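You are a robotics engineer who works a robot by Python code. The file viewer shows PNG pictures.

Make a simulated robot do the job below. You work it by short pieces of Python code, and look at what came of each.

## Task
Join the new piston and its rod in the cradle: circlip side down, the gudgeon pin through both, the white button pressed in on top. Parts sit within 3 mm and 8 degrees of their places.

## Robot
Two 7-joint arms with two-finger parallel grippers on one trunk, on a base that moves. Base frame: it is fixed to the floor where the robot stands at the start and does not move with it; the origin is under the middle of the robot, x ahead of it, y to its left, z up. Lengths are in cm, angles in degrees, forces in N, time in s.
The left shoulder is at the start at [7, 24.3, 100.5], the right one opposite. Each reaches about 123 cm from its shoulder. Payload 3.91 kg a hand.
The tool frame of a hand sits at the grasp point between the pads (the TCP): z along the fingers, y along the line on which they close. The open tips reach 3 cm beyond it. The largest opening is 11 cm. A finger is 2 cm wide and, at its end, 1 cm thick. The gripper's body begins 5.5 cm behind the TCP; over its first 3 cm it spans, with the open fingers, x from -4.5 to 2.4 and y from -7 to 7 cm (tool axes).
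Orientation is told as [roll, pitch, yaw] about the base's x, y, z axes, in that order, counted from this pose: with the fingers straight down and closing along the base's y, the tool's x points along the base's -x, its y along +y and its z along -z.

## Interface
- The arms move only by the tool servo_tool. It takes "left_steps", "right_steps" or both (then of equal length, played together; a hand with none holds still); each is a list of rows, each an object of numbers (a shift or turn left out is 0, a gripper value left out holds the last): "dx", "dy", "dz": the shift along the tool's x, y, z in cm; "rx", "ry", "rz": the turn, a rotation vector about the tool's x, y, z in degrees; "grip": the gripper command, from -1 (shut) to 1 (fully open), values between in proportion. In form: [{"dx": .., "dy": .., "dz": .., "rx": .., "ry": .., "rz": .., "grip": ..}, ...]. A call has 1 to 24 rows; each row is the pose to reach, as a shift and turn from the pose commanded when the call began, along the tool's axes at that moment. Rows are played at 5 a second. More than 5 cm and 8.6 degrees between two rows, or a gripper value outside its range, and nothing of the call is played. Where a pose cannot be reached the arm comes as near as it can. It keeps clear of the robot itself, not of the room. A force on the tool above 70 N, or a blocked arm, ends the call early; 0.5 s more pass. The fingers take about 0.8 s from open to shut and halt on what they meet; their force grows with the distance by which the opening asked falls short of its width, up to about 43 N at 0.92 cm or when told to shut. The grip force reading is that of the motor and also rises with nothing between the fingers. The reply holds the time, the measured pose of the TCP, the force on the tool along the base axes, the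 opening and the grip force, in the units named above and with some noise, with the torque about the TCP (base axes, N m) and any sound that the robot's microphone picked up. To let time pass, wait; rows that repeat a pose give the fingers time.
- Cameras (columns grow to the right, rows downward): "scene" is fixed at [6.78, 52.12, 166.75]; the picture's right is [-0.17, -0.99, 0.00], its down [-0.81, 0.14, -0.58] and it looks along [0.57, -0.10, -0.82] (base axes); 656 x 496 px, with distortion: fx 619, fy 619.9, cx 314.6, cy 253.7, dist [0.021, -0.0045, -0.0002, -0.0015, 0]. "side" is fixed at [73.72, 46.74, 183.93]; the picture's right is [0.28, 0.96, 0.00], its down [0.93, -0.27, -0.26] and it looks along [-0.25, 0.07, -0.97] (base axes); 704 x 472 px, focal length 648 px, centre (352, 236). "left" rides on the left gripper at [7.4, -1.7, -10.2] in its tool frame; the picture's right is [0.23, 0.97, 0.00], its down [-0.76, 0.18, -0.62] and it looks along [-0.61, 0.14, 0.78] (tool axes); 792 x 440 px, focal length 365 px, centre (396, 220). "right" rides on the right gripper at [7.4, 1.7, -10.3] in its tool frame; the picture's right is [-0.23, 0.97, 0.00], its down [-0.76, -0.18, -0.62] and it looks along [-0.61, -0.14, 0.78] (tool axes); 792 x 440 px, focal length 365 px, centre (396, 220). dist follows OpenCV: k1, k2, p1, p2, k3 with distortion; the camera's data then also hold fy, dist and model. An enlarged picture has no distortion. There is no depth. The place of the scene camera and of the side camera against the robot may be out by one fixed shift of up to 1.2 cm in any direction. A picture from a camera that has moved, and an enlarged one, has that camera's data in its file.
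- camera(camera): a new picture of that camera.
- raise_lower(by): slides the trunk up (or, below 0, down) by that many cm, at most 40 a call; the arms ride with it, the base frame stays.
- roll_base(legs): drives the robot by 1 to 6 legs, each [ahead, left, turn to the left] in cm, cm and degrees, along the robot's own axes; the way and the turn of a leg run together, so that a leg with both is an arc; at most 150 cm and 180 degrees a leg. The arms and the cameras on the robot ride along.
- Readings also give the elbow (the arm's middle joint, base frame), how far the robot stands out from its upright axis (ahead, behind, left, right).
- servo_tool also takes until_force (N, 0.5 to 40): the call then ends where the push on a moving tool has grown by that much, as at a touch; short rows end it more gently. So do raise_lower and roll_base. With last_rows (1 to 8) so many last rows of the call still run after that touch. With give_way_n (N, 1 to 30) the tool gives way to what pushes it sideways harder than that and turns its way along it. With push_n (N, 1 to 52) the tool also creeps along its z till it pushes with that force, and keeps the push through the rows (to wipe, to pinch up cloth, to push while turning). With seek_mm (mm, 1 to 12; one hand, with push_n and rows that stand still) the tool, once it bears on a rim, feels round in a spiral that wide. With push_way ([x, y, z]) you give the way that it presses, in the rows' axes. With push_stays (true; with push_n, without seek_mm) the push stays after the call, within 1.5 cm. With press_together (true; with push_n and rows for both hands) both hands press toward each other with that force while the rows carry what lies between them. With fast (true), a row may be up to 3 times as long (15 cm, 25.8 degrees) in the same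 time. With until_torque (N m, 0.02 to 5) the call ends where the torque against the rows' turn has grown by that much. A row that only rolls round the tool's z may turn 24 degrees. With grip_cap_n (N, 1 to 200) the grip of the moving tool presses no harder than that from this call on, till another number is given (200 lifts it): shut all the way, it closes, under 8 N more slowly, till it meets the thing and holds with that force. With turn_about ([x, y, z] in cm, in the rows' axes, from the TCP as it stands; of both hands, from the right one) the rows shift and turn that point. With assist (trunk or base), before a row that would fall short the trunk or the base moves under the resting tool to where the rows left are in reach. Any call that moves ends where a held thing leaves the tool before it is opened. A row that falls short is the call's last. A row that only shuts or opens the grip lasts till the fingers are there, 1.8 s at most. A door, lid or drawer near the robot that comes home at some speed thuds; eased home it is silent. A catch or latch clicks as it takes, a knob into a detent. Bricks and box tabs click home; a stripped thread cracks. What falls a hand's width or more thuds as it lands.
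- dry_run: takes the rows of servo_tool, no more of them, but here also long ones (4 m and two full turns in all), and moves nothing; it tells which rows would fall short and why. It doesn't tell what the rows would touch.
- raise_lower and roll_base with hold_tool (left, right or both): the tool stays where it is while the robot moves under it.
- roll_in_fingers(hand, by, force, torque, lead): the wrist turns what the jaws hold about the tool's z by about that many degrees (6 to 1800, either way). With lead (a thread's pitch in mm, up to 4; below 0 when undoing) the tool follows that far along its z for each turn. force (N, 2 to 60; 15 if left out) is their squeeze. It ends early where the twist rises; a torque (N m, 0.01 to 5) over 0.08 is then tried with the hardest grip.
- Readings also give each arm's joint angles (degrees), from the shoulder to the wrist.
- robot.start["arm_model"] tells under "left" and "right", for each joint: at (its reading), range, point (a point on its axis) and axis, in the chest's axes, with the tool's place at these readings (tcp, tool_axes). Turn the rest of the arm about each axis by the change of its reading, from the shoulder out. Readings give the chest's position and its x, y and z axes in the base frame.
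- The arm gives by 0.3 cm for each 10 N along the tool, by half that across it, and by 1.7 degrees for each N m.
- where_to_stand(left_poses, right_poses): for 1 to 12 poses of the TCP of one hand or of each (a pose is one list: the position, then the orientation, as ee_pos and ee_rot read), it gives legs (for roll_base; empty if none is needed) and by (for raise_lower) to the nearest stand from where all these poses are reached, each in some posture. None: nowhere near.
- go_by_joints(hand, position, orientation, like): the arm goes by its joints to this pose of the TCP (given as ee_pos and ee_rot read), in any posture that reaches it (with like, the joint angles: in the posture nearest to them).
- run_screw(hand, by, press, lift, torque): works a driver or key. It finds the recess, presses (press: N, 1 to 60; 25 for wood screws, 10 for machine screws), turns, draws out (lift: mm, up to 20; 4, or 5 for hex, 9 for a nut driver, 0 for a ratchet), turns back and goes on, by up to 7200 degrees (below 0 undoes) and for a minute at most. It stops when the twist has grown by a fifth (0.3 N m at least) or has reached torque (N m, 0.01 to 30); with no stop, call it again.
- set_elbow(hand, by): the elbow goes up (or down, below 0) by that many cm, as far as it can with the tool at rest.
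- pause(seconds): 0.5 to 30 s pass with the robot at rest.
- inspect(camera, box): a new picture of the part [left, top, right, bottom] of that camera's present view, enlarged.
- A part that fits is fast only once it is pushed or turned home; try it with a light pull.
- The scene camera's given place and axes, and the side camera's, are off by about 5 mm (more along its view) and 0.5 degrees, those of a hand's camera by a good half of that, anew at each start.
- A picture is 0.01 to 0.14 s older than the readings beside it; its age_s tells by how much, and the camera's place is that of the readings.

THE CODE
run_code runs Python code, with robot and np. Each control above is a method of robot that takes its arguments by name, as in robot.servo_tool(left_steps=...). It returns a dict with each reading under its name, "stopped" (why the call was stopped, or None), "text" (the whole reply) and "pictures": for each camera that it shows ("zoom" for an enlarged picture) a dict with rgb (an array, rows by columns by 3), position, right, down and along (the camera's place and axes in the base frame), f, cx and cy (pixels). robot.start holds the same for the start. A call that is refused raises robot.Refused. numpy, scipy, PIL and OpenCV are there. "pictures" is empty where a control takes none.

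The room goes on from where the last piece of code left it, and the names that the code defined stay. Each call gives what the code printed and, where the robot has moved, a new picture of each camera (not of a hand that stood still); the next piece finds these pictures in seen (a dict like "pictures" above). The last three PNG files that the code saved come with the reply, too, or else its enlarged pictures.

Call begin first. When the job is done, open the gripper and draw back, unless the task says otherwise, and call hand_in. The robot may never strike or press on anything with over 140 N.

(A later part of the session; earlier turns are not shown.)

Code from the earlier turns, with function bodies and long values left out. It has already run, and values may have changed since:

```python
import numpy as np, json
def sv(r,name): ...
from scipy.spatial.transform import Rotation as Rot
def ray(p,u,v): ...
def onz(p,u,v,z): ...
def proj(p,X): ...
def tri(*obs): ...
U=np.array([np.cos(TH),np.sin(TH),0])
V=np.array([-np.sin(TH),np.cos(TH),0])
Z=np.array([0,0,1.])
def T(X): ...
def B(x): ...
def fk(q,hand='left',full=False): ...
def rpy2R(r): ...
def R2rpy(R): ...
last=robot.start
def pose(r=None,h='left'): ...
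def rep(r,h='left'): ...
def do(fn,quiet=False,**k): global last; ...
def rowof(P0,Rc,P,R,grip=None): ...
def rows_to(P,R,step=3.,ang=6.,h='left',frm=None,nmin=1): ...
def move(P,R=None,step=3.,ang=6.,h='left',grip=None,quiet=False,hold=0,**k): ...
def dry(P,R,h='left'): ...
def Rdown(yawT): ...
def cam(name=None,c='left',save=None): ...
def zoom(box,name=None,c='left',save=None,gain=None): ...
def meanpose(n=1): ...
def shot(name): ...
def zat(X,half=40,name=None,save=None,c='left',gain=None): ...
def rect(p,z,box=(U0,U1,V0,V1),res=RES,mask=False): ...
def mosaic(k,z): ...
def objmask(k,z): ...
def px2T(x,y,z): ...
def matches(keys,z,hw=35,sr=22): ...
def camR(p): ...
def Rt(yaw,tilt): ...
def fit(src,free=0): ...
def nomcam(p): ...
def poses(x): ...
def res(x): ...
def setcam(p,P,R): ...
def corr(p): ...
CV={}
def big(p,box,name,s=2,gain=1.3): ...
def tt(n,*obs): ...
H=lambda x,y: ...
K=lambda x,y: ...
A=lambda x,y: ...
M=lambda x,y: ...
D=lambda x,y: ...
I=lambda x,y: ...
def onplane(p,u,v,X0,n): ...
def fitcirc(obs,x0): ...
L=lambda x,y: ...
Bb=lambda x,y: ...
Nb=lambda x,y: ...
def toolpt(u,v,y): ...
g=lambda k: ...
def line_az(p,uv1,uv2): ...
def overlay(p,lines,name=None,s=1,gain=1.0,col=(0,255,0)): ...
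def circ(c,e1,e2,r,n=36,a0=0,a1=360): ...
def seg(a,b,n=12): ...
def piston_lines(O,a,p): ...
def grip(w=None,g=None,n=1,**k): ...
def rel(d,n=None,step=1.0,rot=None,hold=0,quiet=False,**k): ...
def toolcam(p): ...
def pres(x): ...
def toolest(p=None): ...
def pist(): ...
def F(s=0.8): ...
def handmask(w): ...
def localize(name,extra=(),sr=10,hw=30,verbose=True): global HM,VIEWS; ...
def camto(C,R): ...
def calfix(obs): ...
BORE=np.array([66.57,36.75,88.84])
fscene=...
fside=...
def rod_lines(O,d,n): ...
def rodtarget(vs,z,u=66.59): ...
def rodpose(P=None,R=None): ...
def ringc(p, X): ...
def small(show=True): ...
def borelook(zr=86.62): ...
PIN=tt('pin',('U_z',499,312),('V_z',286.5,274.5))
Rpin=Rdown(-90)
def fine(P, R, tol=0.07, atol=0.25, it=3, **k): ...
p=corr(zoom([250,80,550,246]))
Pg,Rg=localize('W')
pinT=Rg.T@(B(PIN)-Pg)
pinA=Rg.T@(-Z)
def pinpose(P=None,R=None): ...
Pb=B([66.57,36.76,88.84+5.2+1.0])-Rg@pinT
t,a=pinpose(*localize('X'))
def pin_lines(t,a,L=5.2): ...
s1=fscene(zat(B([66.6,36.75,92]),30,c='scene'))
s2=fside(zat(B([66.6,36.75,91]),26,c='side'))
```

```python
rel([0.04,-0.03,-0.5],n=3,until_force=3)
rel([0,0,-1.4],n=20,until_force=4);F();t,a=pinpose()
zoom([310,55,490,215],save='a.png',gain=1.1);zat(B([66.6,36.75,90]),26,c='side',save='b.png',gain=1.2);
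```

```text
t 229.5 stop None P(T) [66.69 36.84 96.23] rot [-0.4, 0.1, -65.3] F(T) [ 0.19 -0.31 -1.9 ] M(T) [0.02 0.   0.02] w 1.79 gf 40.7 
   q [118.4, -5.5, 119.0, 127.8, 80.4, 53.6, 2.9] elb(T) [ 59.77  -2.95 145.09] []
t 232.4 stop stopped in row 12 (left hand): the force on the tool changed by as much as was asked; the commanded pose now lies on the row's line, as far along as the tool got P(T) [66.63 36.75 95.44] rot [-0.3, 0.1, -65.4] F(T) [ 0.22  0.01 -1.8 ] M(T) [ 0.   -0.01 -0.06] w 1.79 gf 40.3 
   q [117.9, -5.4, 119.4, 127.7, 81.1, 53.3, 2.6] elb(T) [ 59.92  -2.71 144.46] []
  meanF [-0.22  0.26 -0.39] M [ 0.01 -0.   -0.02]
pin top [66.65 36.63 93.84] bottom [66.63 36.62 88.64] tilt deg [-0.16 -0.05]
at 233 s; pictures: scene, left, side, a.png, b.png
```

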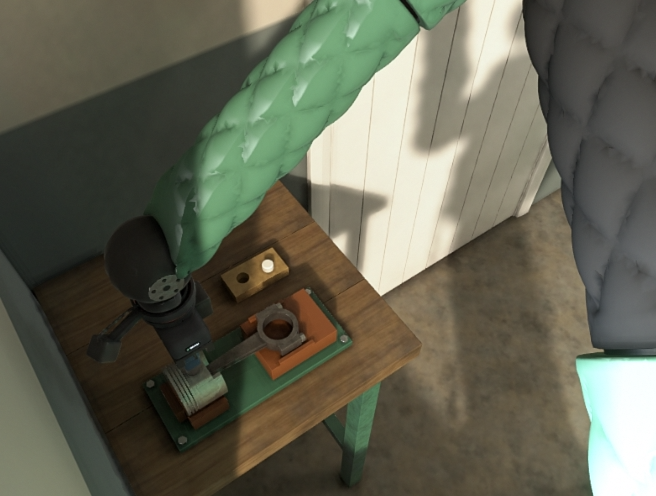

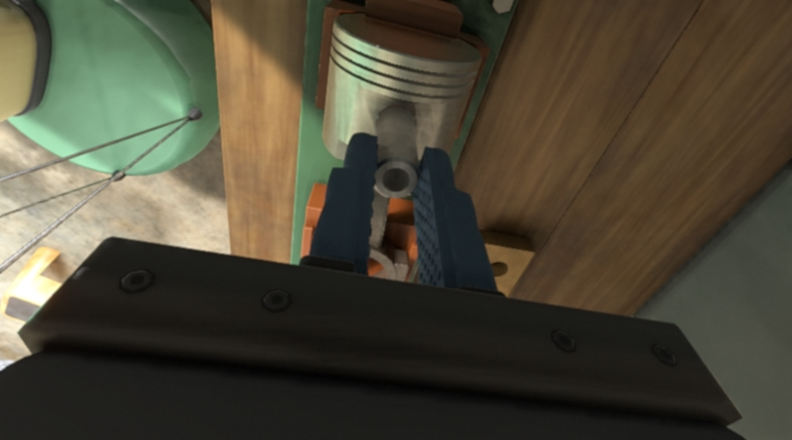

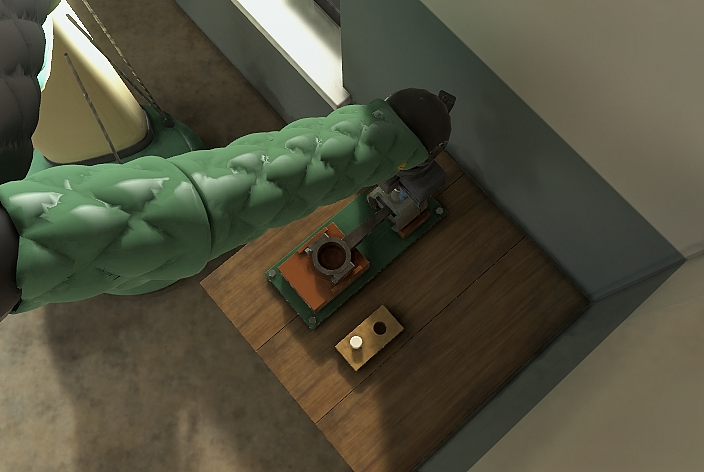

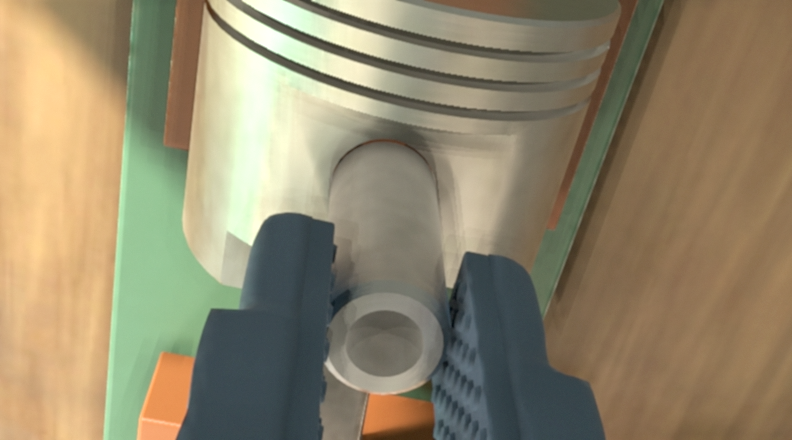

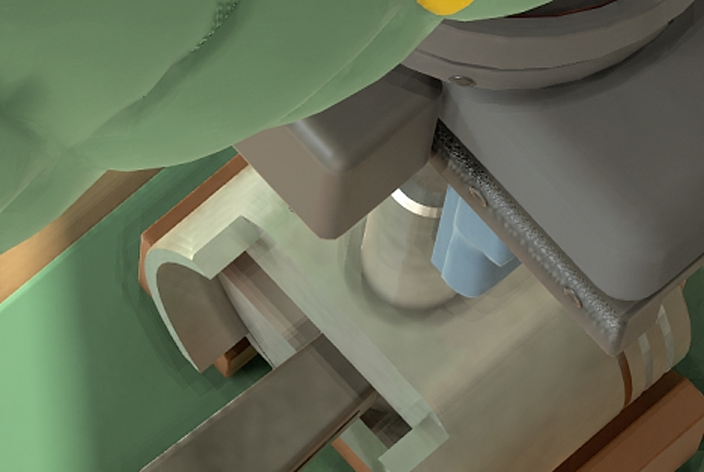

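```python
rel([0,0.06,0],n=1);F(0.5)
rel([0,0,-1.2],n=16,until_force=7);F();t,a=pinpose()
zoom([310,55,490,215],save='a.png',gain=1.1);zat(B([66.6,36.75,90]),26,c='side',save='b.png',gain=1.2);
```

```text
t 233.7 stop None P(T) [66.69 36.86 95.61] rot [-0.4, 0.0, -65.3] F(T) [-1.26  0.36 -0.2 ] M(T) [-0.01  0.06 -0.03] w 1.79 gf 40.8 
   q [117.9, -5.2, 119.4, 127.6, 81.0, 53.4, 2.7] elb(T) [ 60.05  -2.62 144.49] []
  meanF [-1.08 -0.08  0.22] M [-0.01  0.03 -0.01]
t 237.8 stop None P(T) [66.54 36.76 94.39] rot [0.1, 0.1, -65.8] F(T) [-0.79 -0.52 -0.8 ] M(T) [-0.02  0.01 -0.02] w 1.79 gf 40.4 
   q [117.3, -4.8, 120.4, 127.8, 83.2, 52.5, 0.7] elb(T) [ 60.77  -2.68 143.9 ] []
  meanF [-0.33 -0.04 -0.89] M [0.03 0.02 0.03]
pin top [66.62 36.68 92.73] bottom [66.64 36.68 87.53] tilt deg [ 0.29 -0.05]
at 239 s; pictures: scene, left, side, a.png, b.png
```

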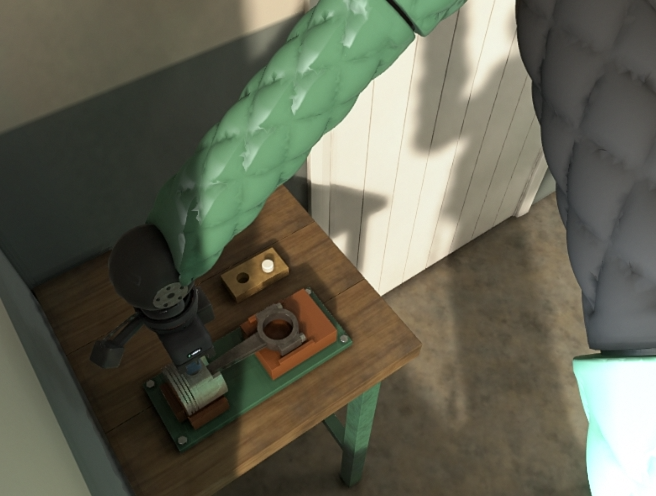

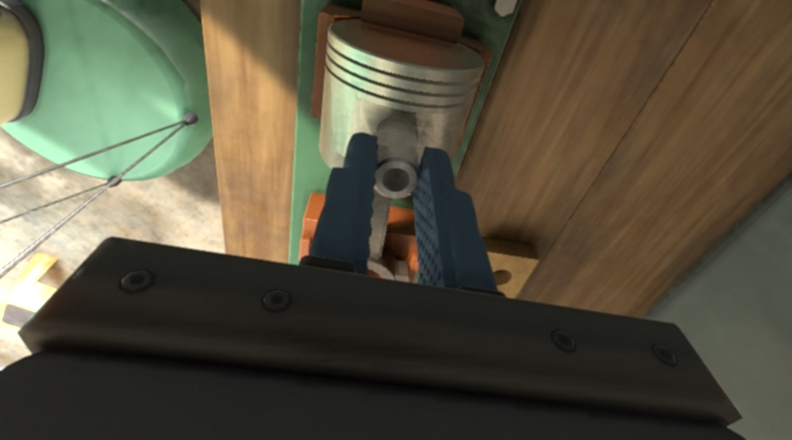

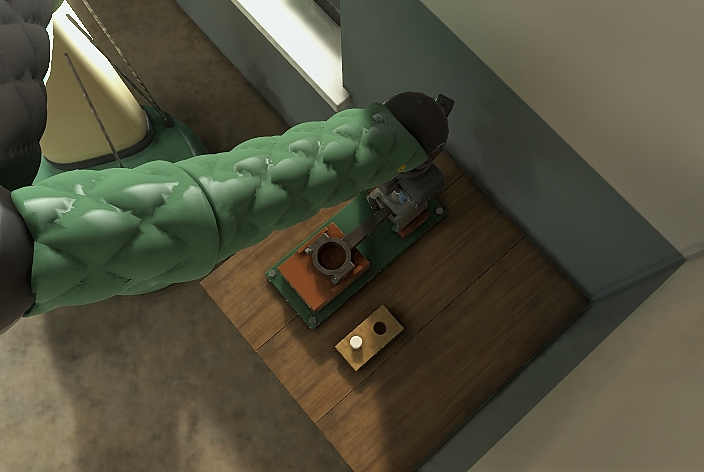

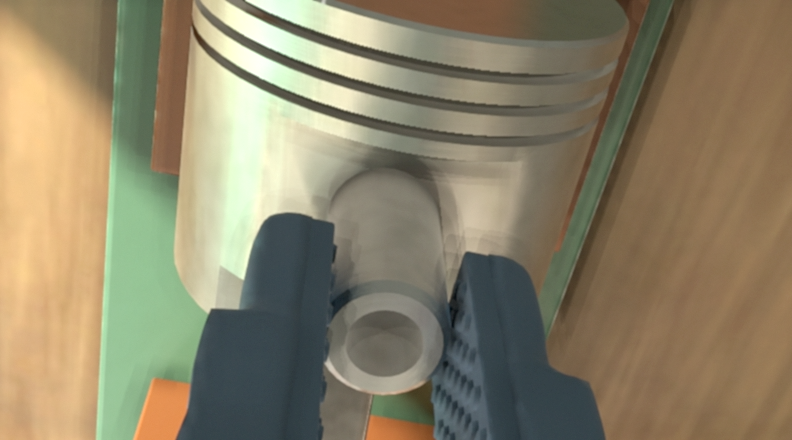

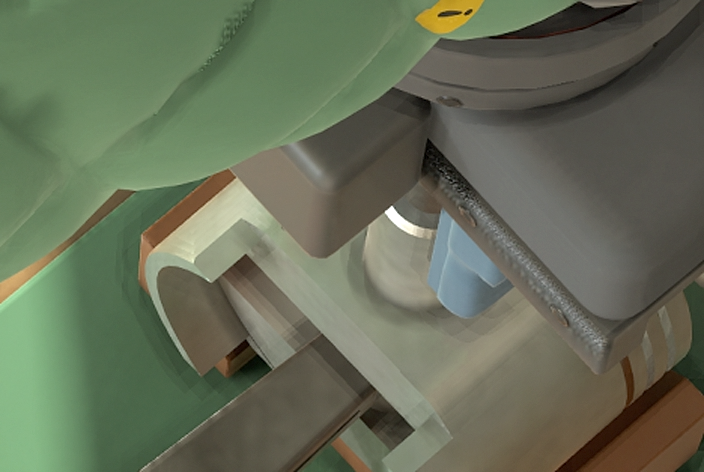

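```python
rel([0,0,-2.2],n=24,until_force=10);F();t,a=pinpose()
zoom([310,55,490,215],save='a.png',gain=1.1);zat(B([66.6,35,88]),30,c='side',save='b.png',gain=1.2);
```

```text
t 243.5 stop None P(T) [66.67 36.84 92.37] rot [-0.3, 0.2, -65.8] F(T) [-0.89 -1.68  0.9 ] M(T) [-0.12  0.08  0.04] w 1.79 gf 40.9 
   q [115.5, -3.9, 121.8, 127.1, 85.1, 51.8, -0.1] elb(T) [ 61.62  -1.97 142.29] []
  meanF [-0.81 -1.11 -0.66] M [-0.02  0.03  0.01]
pin top [66.69 36.67 90.42] bottom [66.69 36.68 85.22] tilt deg [-0.02  0.12]
at 244 s; pictures: scene, left, side, a.png, b.png
```

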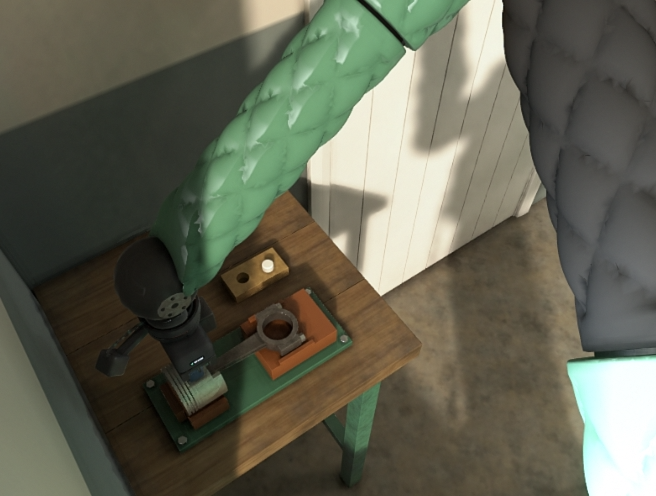

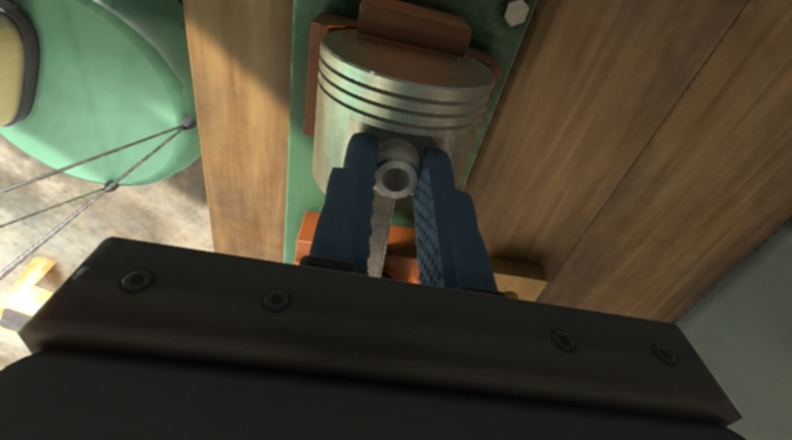

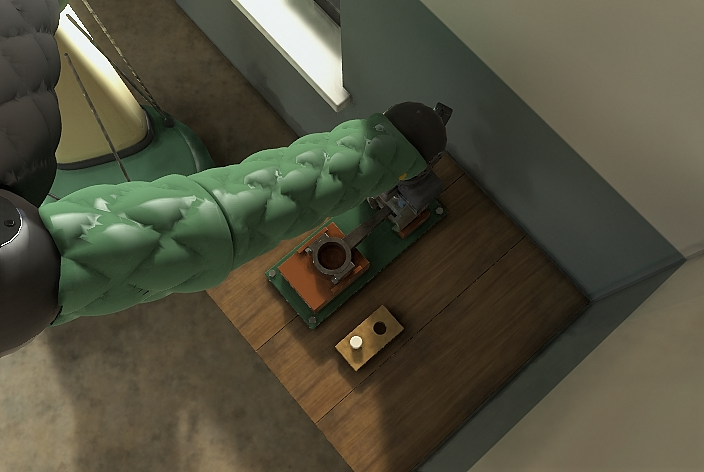

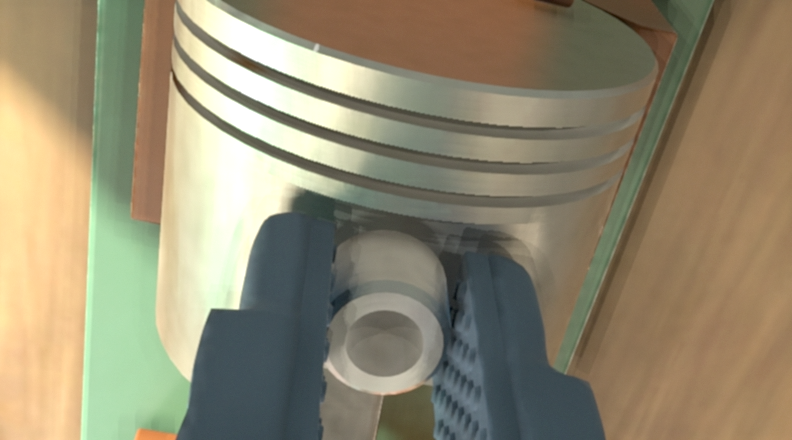

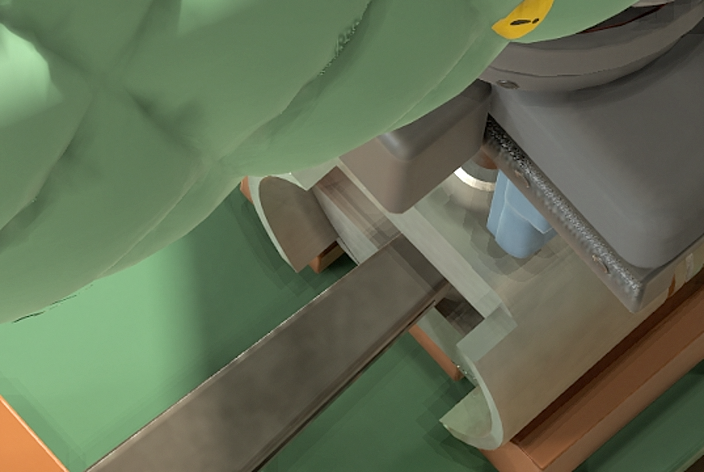

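```python
rel([0,0,-0.2],n=3,until_force=6);F(0.5);pinpose()
r=grip(2.1);print(r['text'][:0]);r=grip(3.2);print([l for l in r['text'].split('\n') if 'ound' in l or 'heard' in l])
meanpose()
zoom([310,55,490,215],save='a.png',gain=1.1);zat(B([66.6,35,88]),30,c='side',save='b.png',gain=1.2);
```

```text
t 245.3 stop None P(T) [66.58 36.79 91.83] rot [-0.2, 0.3, -65.8] F(T) [ 0.18 -0.08 -0.6 ] M(T) [ 0.01  0.   -0.02] w 1.79 gf 40.4 
   q [115.3, -3.8, 122.0, 127.1, 85.6, 51.6, -0.3] elb(T) [ 61.43  -2.12 142.27] []
  meanF [ 0.42  0.29 -0.78] M [-0.01  0.03 -0.02]
pin top [66.69 36.73 90.19] bottom [66.69 36.74 84.99] tilt deg [0.01 0.18]
t 246.4 stop None P(T) [66.58 36.79 91.87] rot [-0.3, 0.3, -65.8] F(T) [ 0.82  1.05 -0.5 ] M(T) [-0.03  0.    0.  ] w 2.05 gf 0.0 
   q [115.3, -3.8, 121.9, 127.0, 85.4, 51.7, -0.2] elb(T) [ 61.43  -2.12 142.27] []

t 247.0 stop None P(T) [66.57 36.86 91.99] rot [-0.4, 0.2, -65.8] F(T) [-0.08 -0.18  0.3 ] M(T) [ 0.   -0.01  0.02] w 3.14 gf 0.1 
   q [115.3, -3.8, 121.9, 127.0, 85.3, 51.7, -0.1] elb(T) [ 61.43  -2.12 142.27] []
[]
at 248 s; pictures: scene, left, side, a.png, b.png
```

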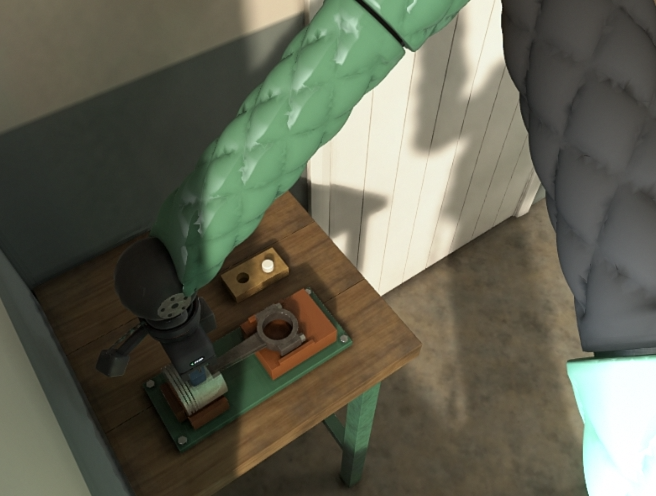

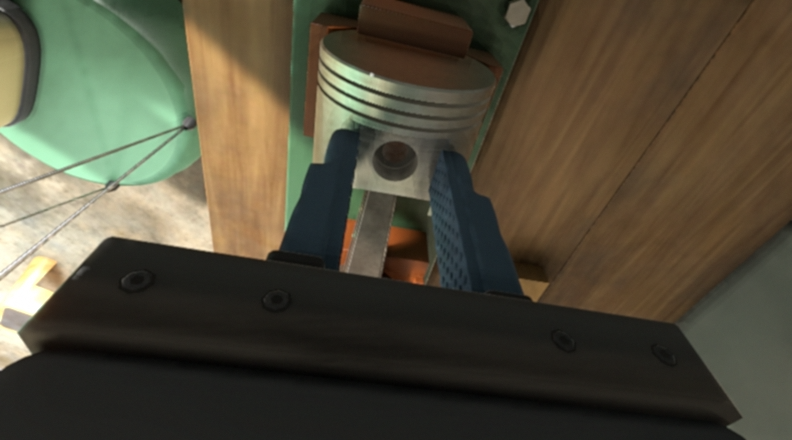

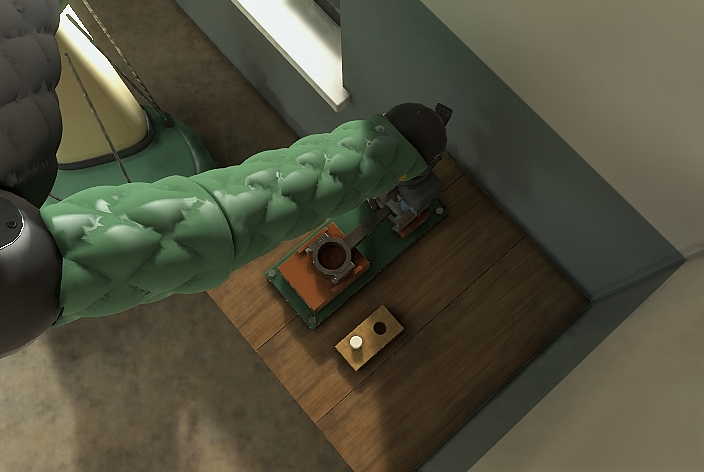

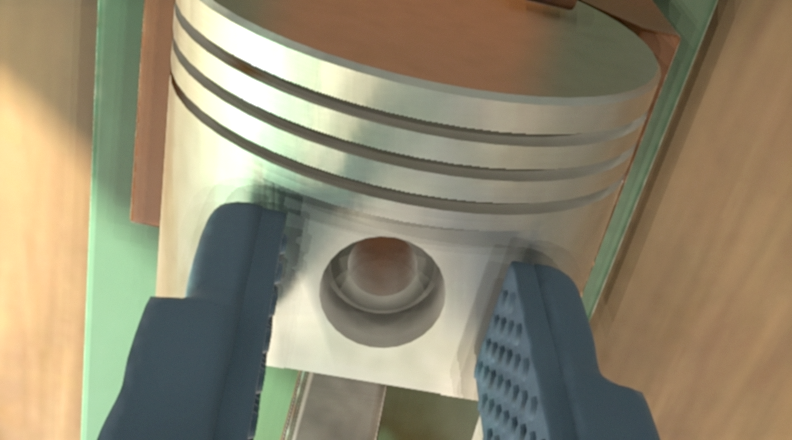

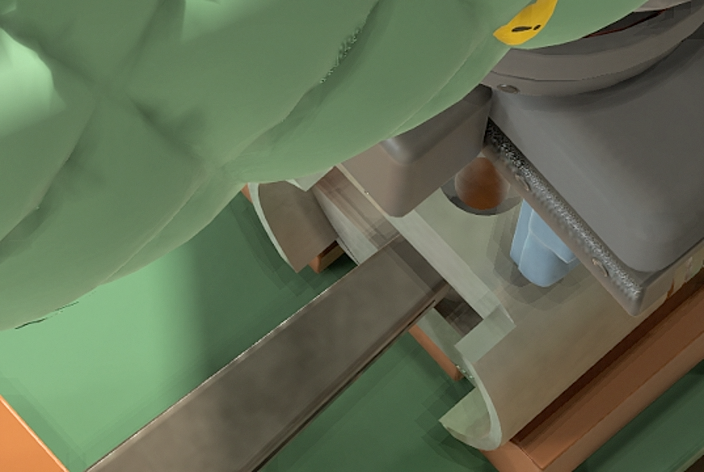

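```python
shot('Y');zoom([355,130,445,190],'Y_z');print(T(localize('Y')[0]))
p=CV['Y_z']
overlay(p,[circ(B(BORE),U,V,.945,24),circ(B(BORE-[0,0,1.0]),U,V,.53,24),circ(B(BORE-[0,0,1.0]),U,V,.78,24)],'a.png',1.2,1.3)
rel([0,0,5],step=1.5)
BT=np.array([78.805,17.66,83.3])
Rb=Rdown(-90)
move(B([75,24,95]),Rb);move(B([BT[0],BT[1],89]),Rb,grip=3.8/5.5-1)
fine(B([BT[0],BT[1],87.2]),Rb)
shot('Z');zoom([310,75,490,215],'Z_z');print(T(localize('Z')[0]))
overlay(CV['Z_z'],[circ(B([*BT[:2],83.21]),U,V,.95,24),circ(B([*BT[:2],82.05]),U,V,.92,24)],'b.png',1.2,0.9,col=(255,0,0));
```

```text
loc Y 239 [ 0.13 -0.04  0.06] [-0.04  0.03 -0.04] res 0.0044480646443153
[66.68 36.8  91.99]
t 249.3 stop None P(T) [66.6  36.79 96.94] rot [-0.4, 0.3, -65.8] F(T) [ 0.95 -0.33 -0.2 ] M(T) [-0.03 -0.02 -0.02] w 3.14 gf 0.1 
   q [118.8, -6.0, 118.3, 127.9, 79.5, 53.9, 2.9] elb(T) [ 59.51  -3.35 145.21] []
t 251.1 stop None P(T) [75.12 24.01 95.06] rot [0.1, 0.0, -64.8] F(T) [-0.11  0.71 -0.3 ] M(T) [-0.   -0.03 -0.01] w 3.14 gf 0.0 
   q [116.3, -16.8, 124.6, 120.7, 79.8, 55.7, 22.0] elb(T) [ 54.9  -12.5  142.12] []
t 253.0 stop None P(T) [78.7  17.67 89.03] rot [0.1, -0.1, -65.3] F(T) [ 0.59 -0.38 -0.3 ] M(T) [ 0.02  0.   -0.01] w 3.76 gf 0.0 
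   q [111.7, -19.4, 129.1, 114.9, 83.1, 53.7, 28.4] elb(T) [ 54.61 -15.61 137.92] []
at [78.87 17.67 87.23] err [-0.06 -0.01 -0.03] [0.06 0.15 0.09]
loc Z 287 [-0.03  0.08  0.05] [-0.07  0.05  0.  ] res 0.002874731525033185
[78.82 17.74 87.28]
at 257 s; pictures: scene, left, side, a.png, b.png
```

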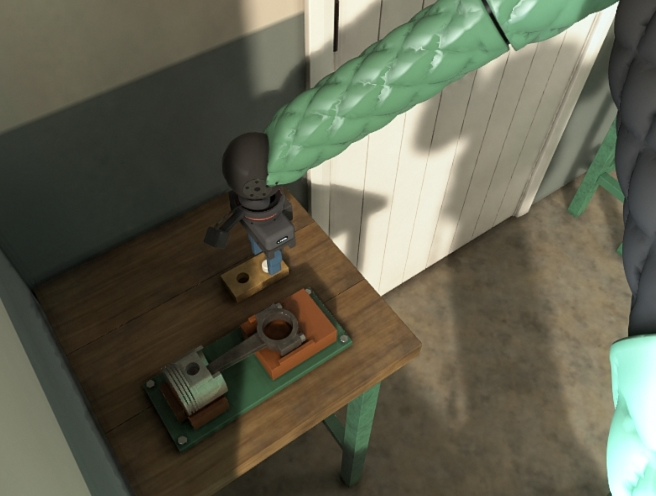

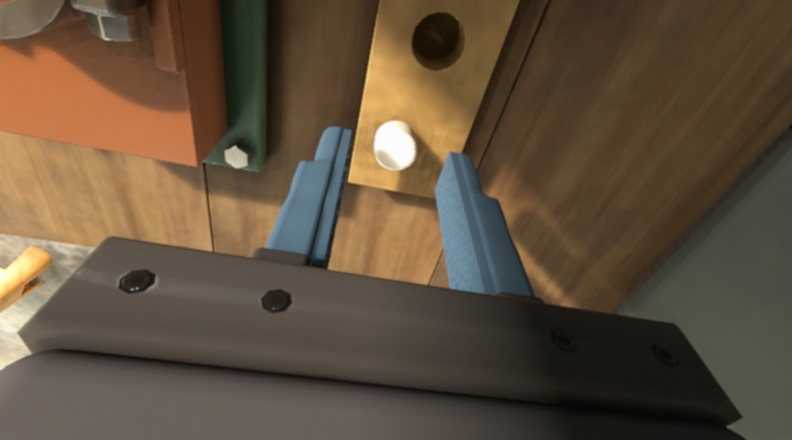

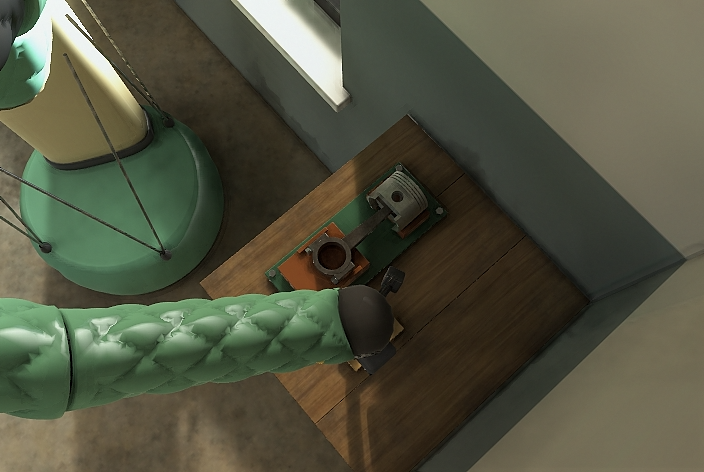

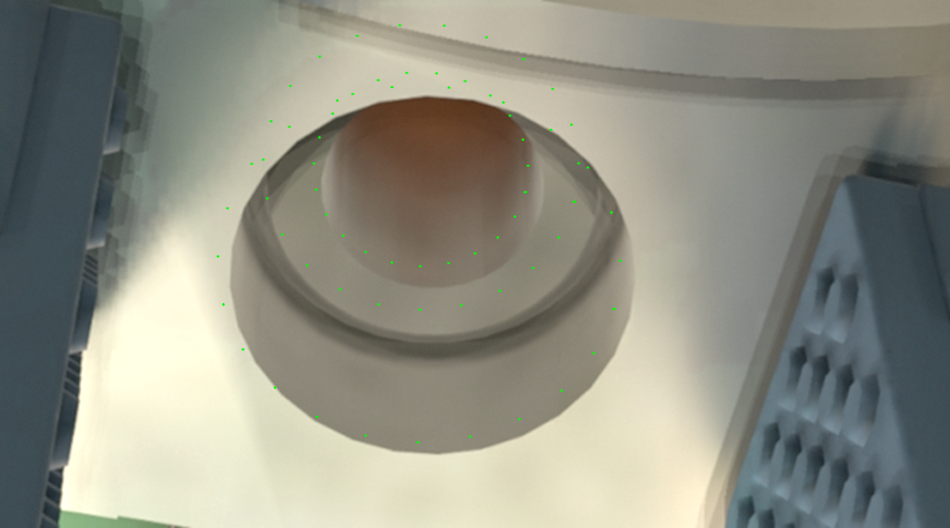

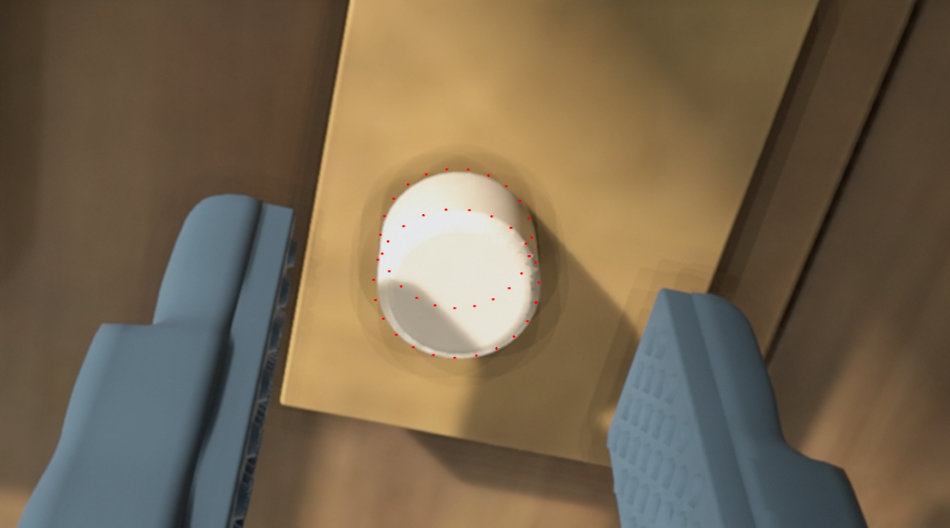

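```python
rel([-0.01,-0.07,-1.62],n=5,until_force=3)
shot('a');print(T(localize('a')[0]))
grip(2.5);grip(g=-1,grip_cap_n=8);grip(g=-1,n=3,grip_cap_n=25);F()
shot('b');zoom([330,110,470,200],'b_z',save='a.png',gain=0.9);Pg,Rg=localize('b');print(T(Pg),R2rpy(Rg))
rel([0,0,2.5],step=0.6);F()
bz=zoom([330,110,470,200],'bz',save='b.png',gain=0.9)
```

```text
t 258.5 stop None P(T) [78.87 17.54 85.55] rot [0.1, -0.1, -65.3] F(T) [0.34 0.5  0.  ] M(T) [ 0.04  0.01 -0.03] w 3.76 gf 0.1 
   q [109.0, -18.6, 130.4, 113.7, 86.0, 52.2, 27.3] elb(T) [ 55.87 -15.02 135.56] []
loc a 222 [-0.05  0.12  0.08] [-0.03  0.02 -0.12] res 0.003282918416666457
[78.74 17.71 85.63]
t 259.6 stop None P(T) [78.88 17.53 85.54] rot [0.1, 0.0, -65.2] F(T) [-0.68  0.2   0.4 ] M(T) [-0.01  0.04 -0.02] w 2.47 gf 0.1 
   q [109.0, -18.6, 130.4, 113.7, 85.9, 52.2, 27.4] elb(T) [ 56.15 -14.99 135.52] []
t 260.6 stop None P(T) [78.79 17.58 85.56] rot [0.0, 0.2, -65.2] F(T) [ 0.2  -0.53 -1.  ] M(T) [0.04 0.   0.01] w 1.75 gf 8.7 
   q [108.9, -18.7, 130.3, 113.7, 85.8, 52.2, 27.6] elb(T) [ 55.47 -15.17 135.79] []
t 261.3 stop None P(T) [78.75 17.62 85.53] rot [-0.1, 0.2, -65.2] F(T) [ 0.87 -0.51  0.1 ] M(T) [ 0.01 -0.    0.  ] w 1.72 gf 23.4 
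   q [109.0, -18.8, 130.3, 113.7, 85.6, 52.3, 27.7] elb(T) [ 55.5 -15.2 135.6] []
  meanF [-0.06 -0.19 -0.13] M [-0.    0.01 -0.02]
loc b 253 [0.03 0.08 0.08] [-0.08 -0.   -0.06] res 0.003201978156315978
[78.74 17.65 85.66] [ -0.15   0.12 -65.24]
t 264.0 stop None P(T) [78.66 17.62 88.12] rot [-0.1, 0.2, -65.2] F(T) [0.88 0.47 0.  ] M(T) [ 0.01 -0.03  0.01] w 1.72 gf 24.1 
   q [111.1, -19.3, 129.5, 114.6, 83.4, 53.2, 28.6] elb(T) [ 54.82 -15.34 137.58] []
  meanF [-0.44 -0.1  -0.45] M [-0.01 -0.02 -0.02]
at 265 s; pictures: scene, left, side, a.png, b.png
```

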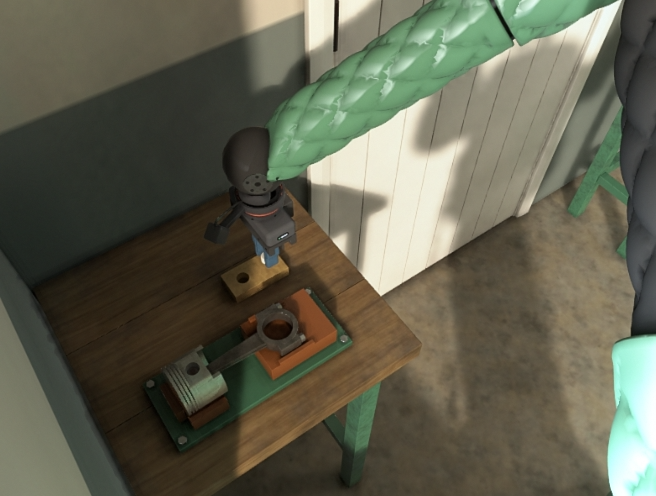

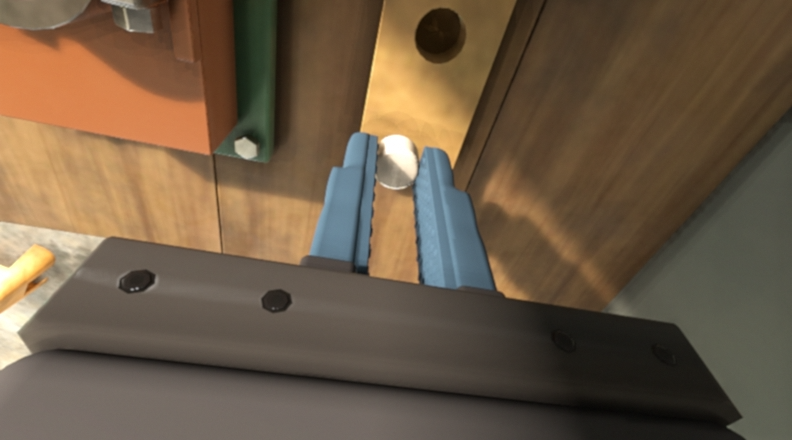

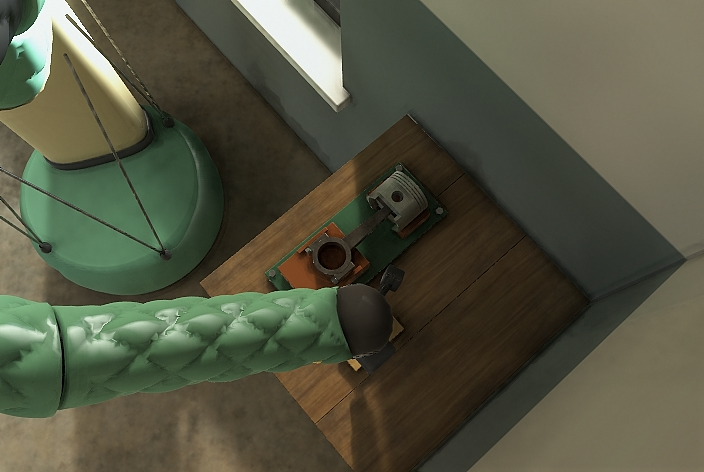

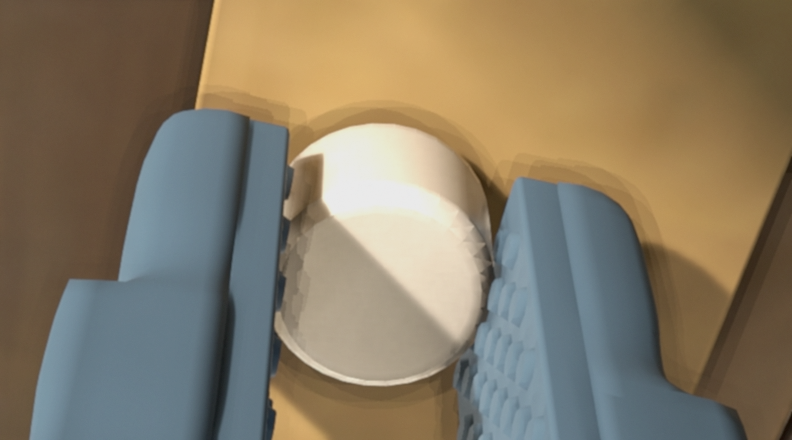

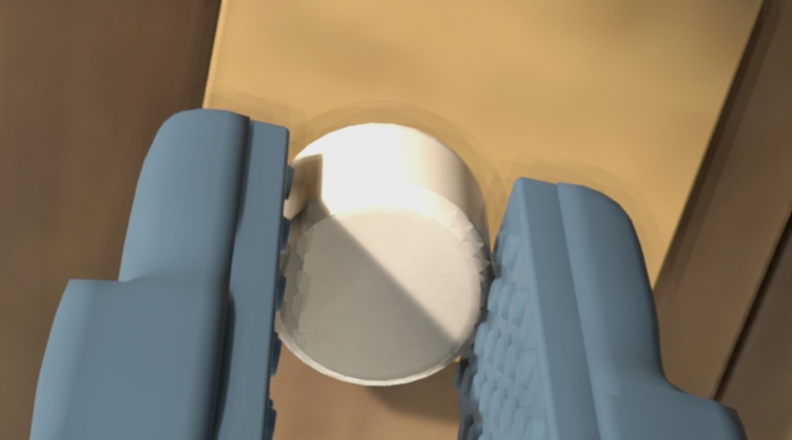

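```python
btB=Rg.T@(B([BT[0]-0.02,BT[1],82.02])-Pg);print(btB)
rel([0,0,8],step=2)
move(B([66.6,36.72,96]),Rg,step=2)
BORE2=np.array([66.61,36.71,88.84])
Pb=B(BORE2+[0,0,1.2])-Rg@btB
move(Pb,Rg,step=1);fine(Pb,Rg)
shot('d');zoom([330,95,470,195],'d_z');P,R=localize('d');bb=P+R@btB;print(T(bb))
def bl(bb): return [circ(bb+Z*.12,U,V,.93,24),circ(bb+Z*1.18,U,V,.93,24),circ(B(BORE2),U,V,.945,24)]
overlay(CV['d_z'],bl(bb),'a.png',1.4,0.9,col=(255,0,0))
s2=fside(zat(B([66.6,36.75,90]),22,c='side'));overlay(s2,bl(bb),'c.png',1.3,1.1,col=(255,0,0));
s1=fscene(zat(B([66.6,36.75,90]),24,c='scene'));overlay(s1,bl(bb),'b.png',1.3,1.1,col=(255,0,0));
```

```text
[0.   0.05 3.64]
t 266.0 stop None P(T) [78.67 17.57 96.18] rot [-0.1, 0.3, -65.2] F(T) [ 0.02 -0.67 -0.2 ] M(T) [0.01 0.04 0.02] w 1.72 gf 23.6 
   q [116.4, -21.8, 125.8, 116.3, 77.0, 57.7, 31.7] elb(T) [ 51.54 -16.22 141.73] []
t 269.4 stop None P(T) [66.74 36.87 95.62] rot [-0.1, 0.2, -65.2] F(T) [0.35 0.28 0.1 ] M(T) [-0.01  0.05 -0.01] w 1.72 gf 23.7 
   q [118.3, -5.1, 119.7, 127.6, 81.1, 52.9, 2.6] elb(T) [ 59.93  -2.39 145.03] []
t 270.4 stop None P(T) [66.6  36.56 93.96] rot [-0.1, 0.2, -65.2] F(T) [ 0.01 -0.45  0.  ] M(T) [-0.01  0.02  0.02] w 1.72 gf 23.7 
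   q [117.1, -4.5, 121.0, 127.7, 83.5, 52.1, 1.3] elb(T) [ 60.45  -2.5  144.  ] []
at [66.54 36.81 93.7 ] err [ 0.02 -0.11 -0.02] [0.04 0.02 0.03]
loc d 342 [-0.   -0.03 -0.01] [-0.04  0.01  0.05] res 0.004722895225008662
[66.59 36.78 90.05]
at 274 s; pictures: scene, left, side, a.png, c.png, b.png
```

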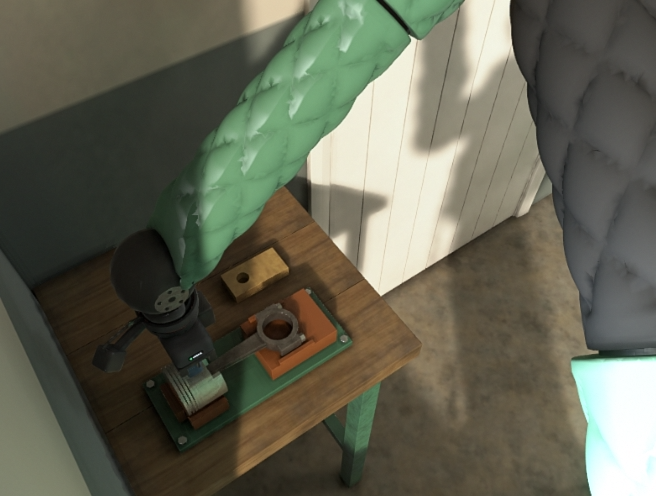

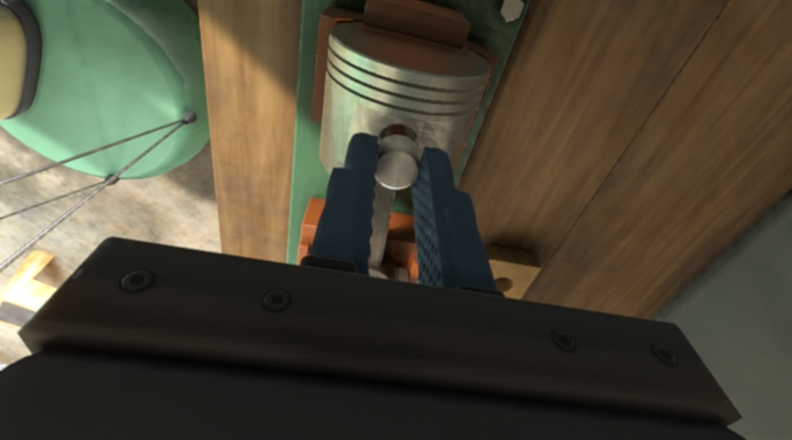

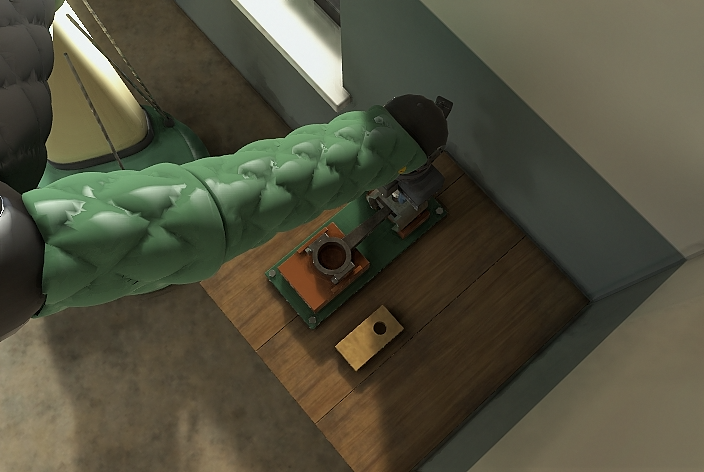

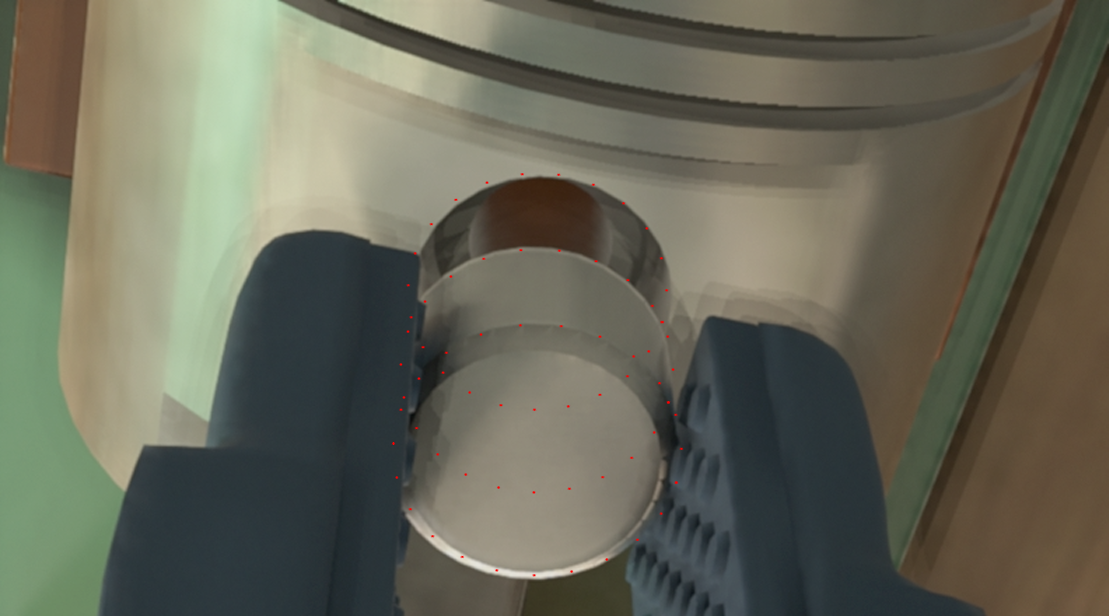

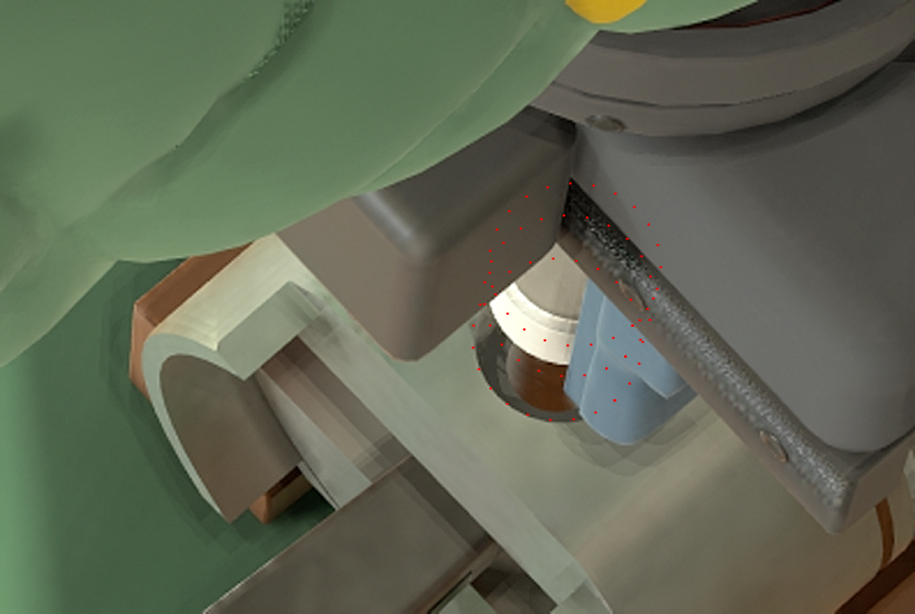

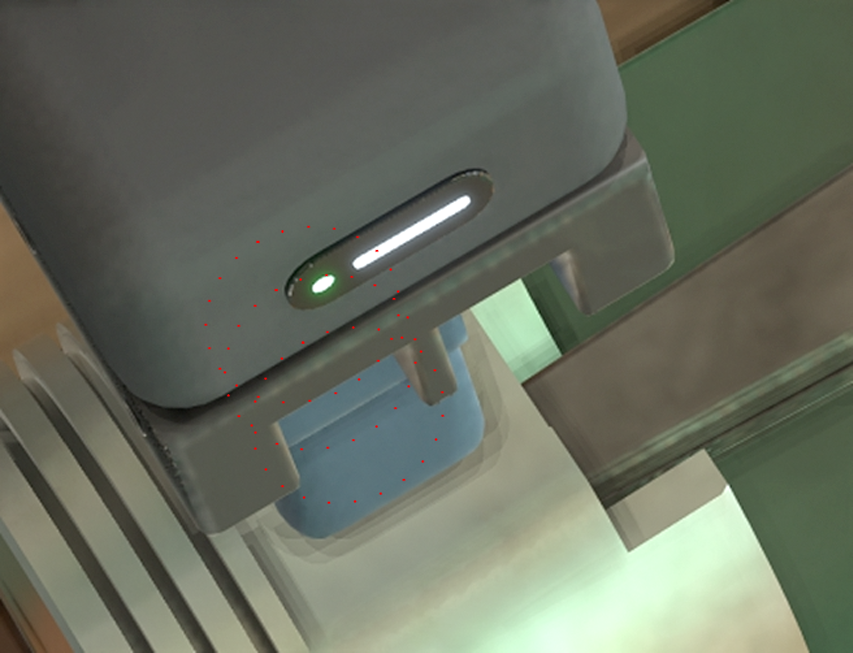

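```python
rel([0.05,-0.09,-0.8],n=4,until_force=3)
shot('e');zoom([330,95,470,195],'e_z');P,R=localize('e');bb=P+R@btB;print(T(bb))
overlay(CV['e_z'],bl(bb),'a.png',1.2,0.9,col=(255,0,0))
d=np.array([66.63,36.69])-T(bb)[:2];print(d)
if np.linalg.norm(d)>0.06: rel([d[0]*.8,d[1]*.8,0],n=1)
rel([0,0,88.30-T(bb)[2]],n=16,until_force=8);F()
P,R=toolest();print(T(P+R@btB))
zoom([330,95,470,195],save='b.png',gain=1.0);zat(B([66.6,36.75,90]),22,c='side',save='c.png',gain=1.1);
```

```text
t 275.3 stop None P(T) [66.57 36.71 92.84] rot [-0.2, 0.1, -65.4] F(T) [-0.51  0.57  0.  ] M(T) [-0.01 -0.    0.02] w 1.72 gf 23.5 
   q [116.3, -4.0, 121.7, 127.4, 84.6, 51.7, 0.7] elb(T) [ 61.23  -1.91 143.04] []
loc e 304 [ 0.06 -0.04  0.02] [-0.04  0.07  0.09] res 0.004446410458207486
[66.66 36.65 89.26]
[-0.03  0.04]
t 279.1 stop None P(T) [66.65 36.58 92.05] rot [-0.1, 0.1, -65.4] F(T) [0.84 0.38 2.6 ] M(T) [-0.01  0.02 -0.04] w 1.72 gf 24.3 
   q [115.7, -3.7, 122.2, 127.1, 85.5, 51.4, 0.2] elb(T) [ 61.44  -2.13 142.59] []
  meanF [0.19 0.51 2.72] M [ 0.05 -0.04 -0.02]
[66.63 36.62 88.41]
at 280 s; pictures: scene, left, side, a.png, b.png, c.png
```

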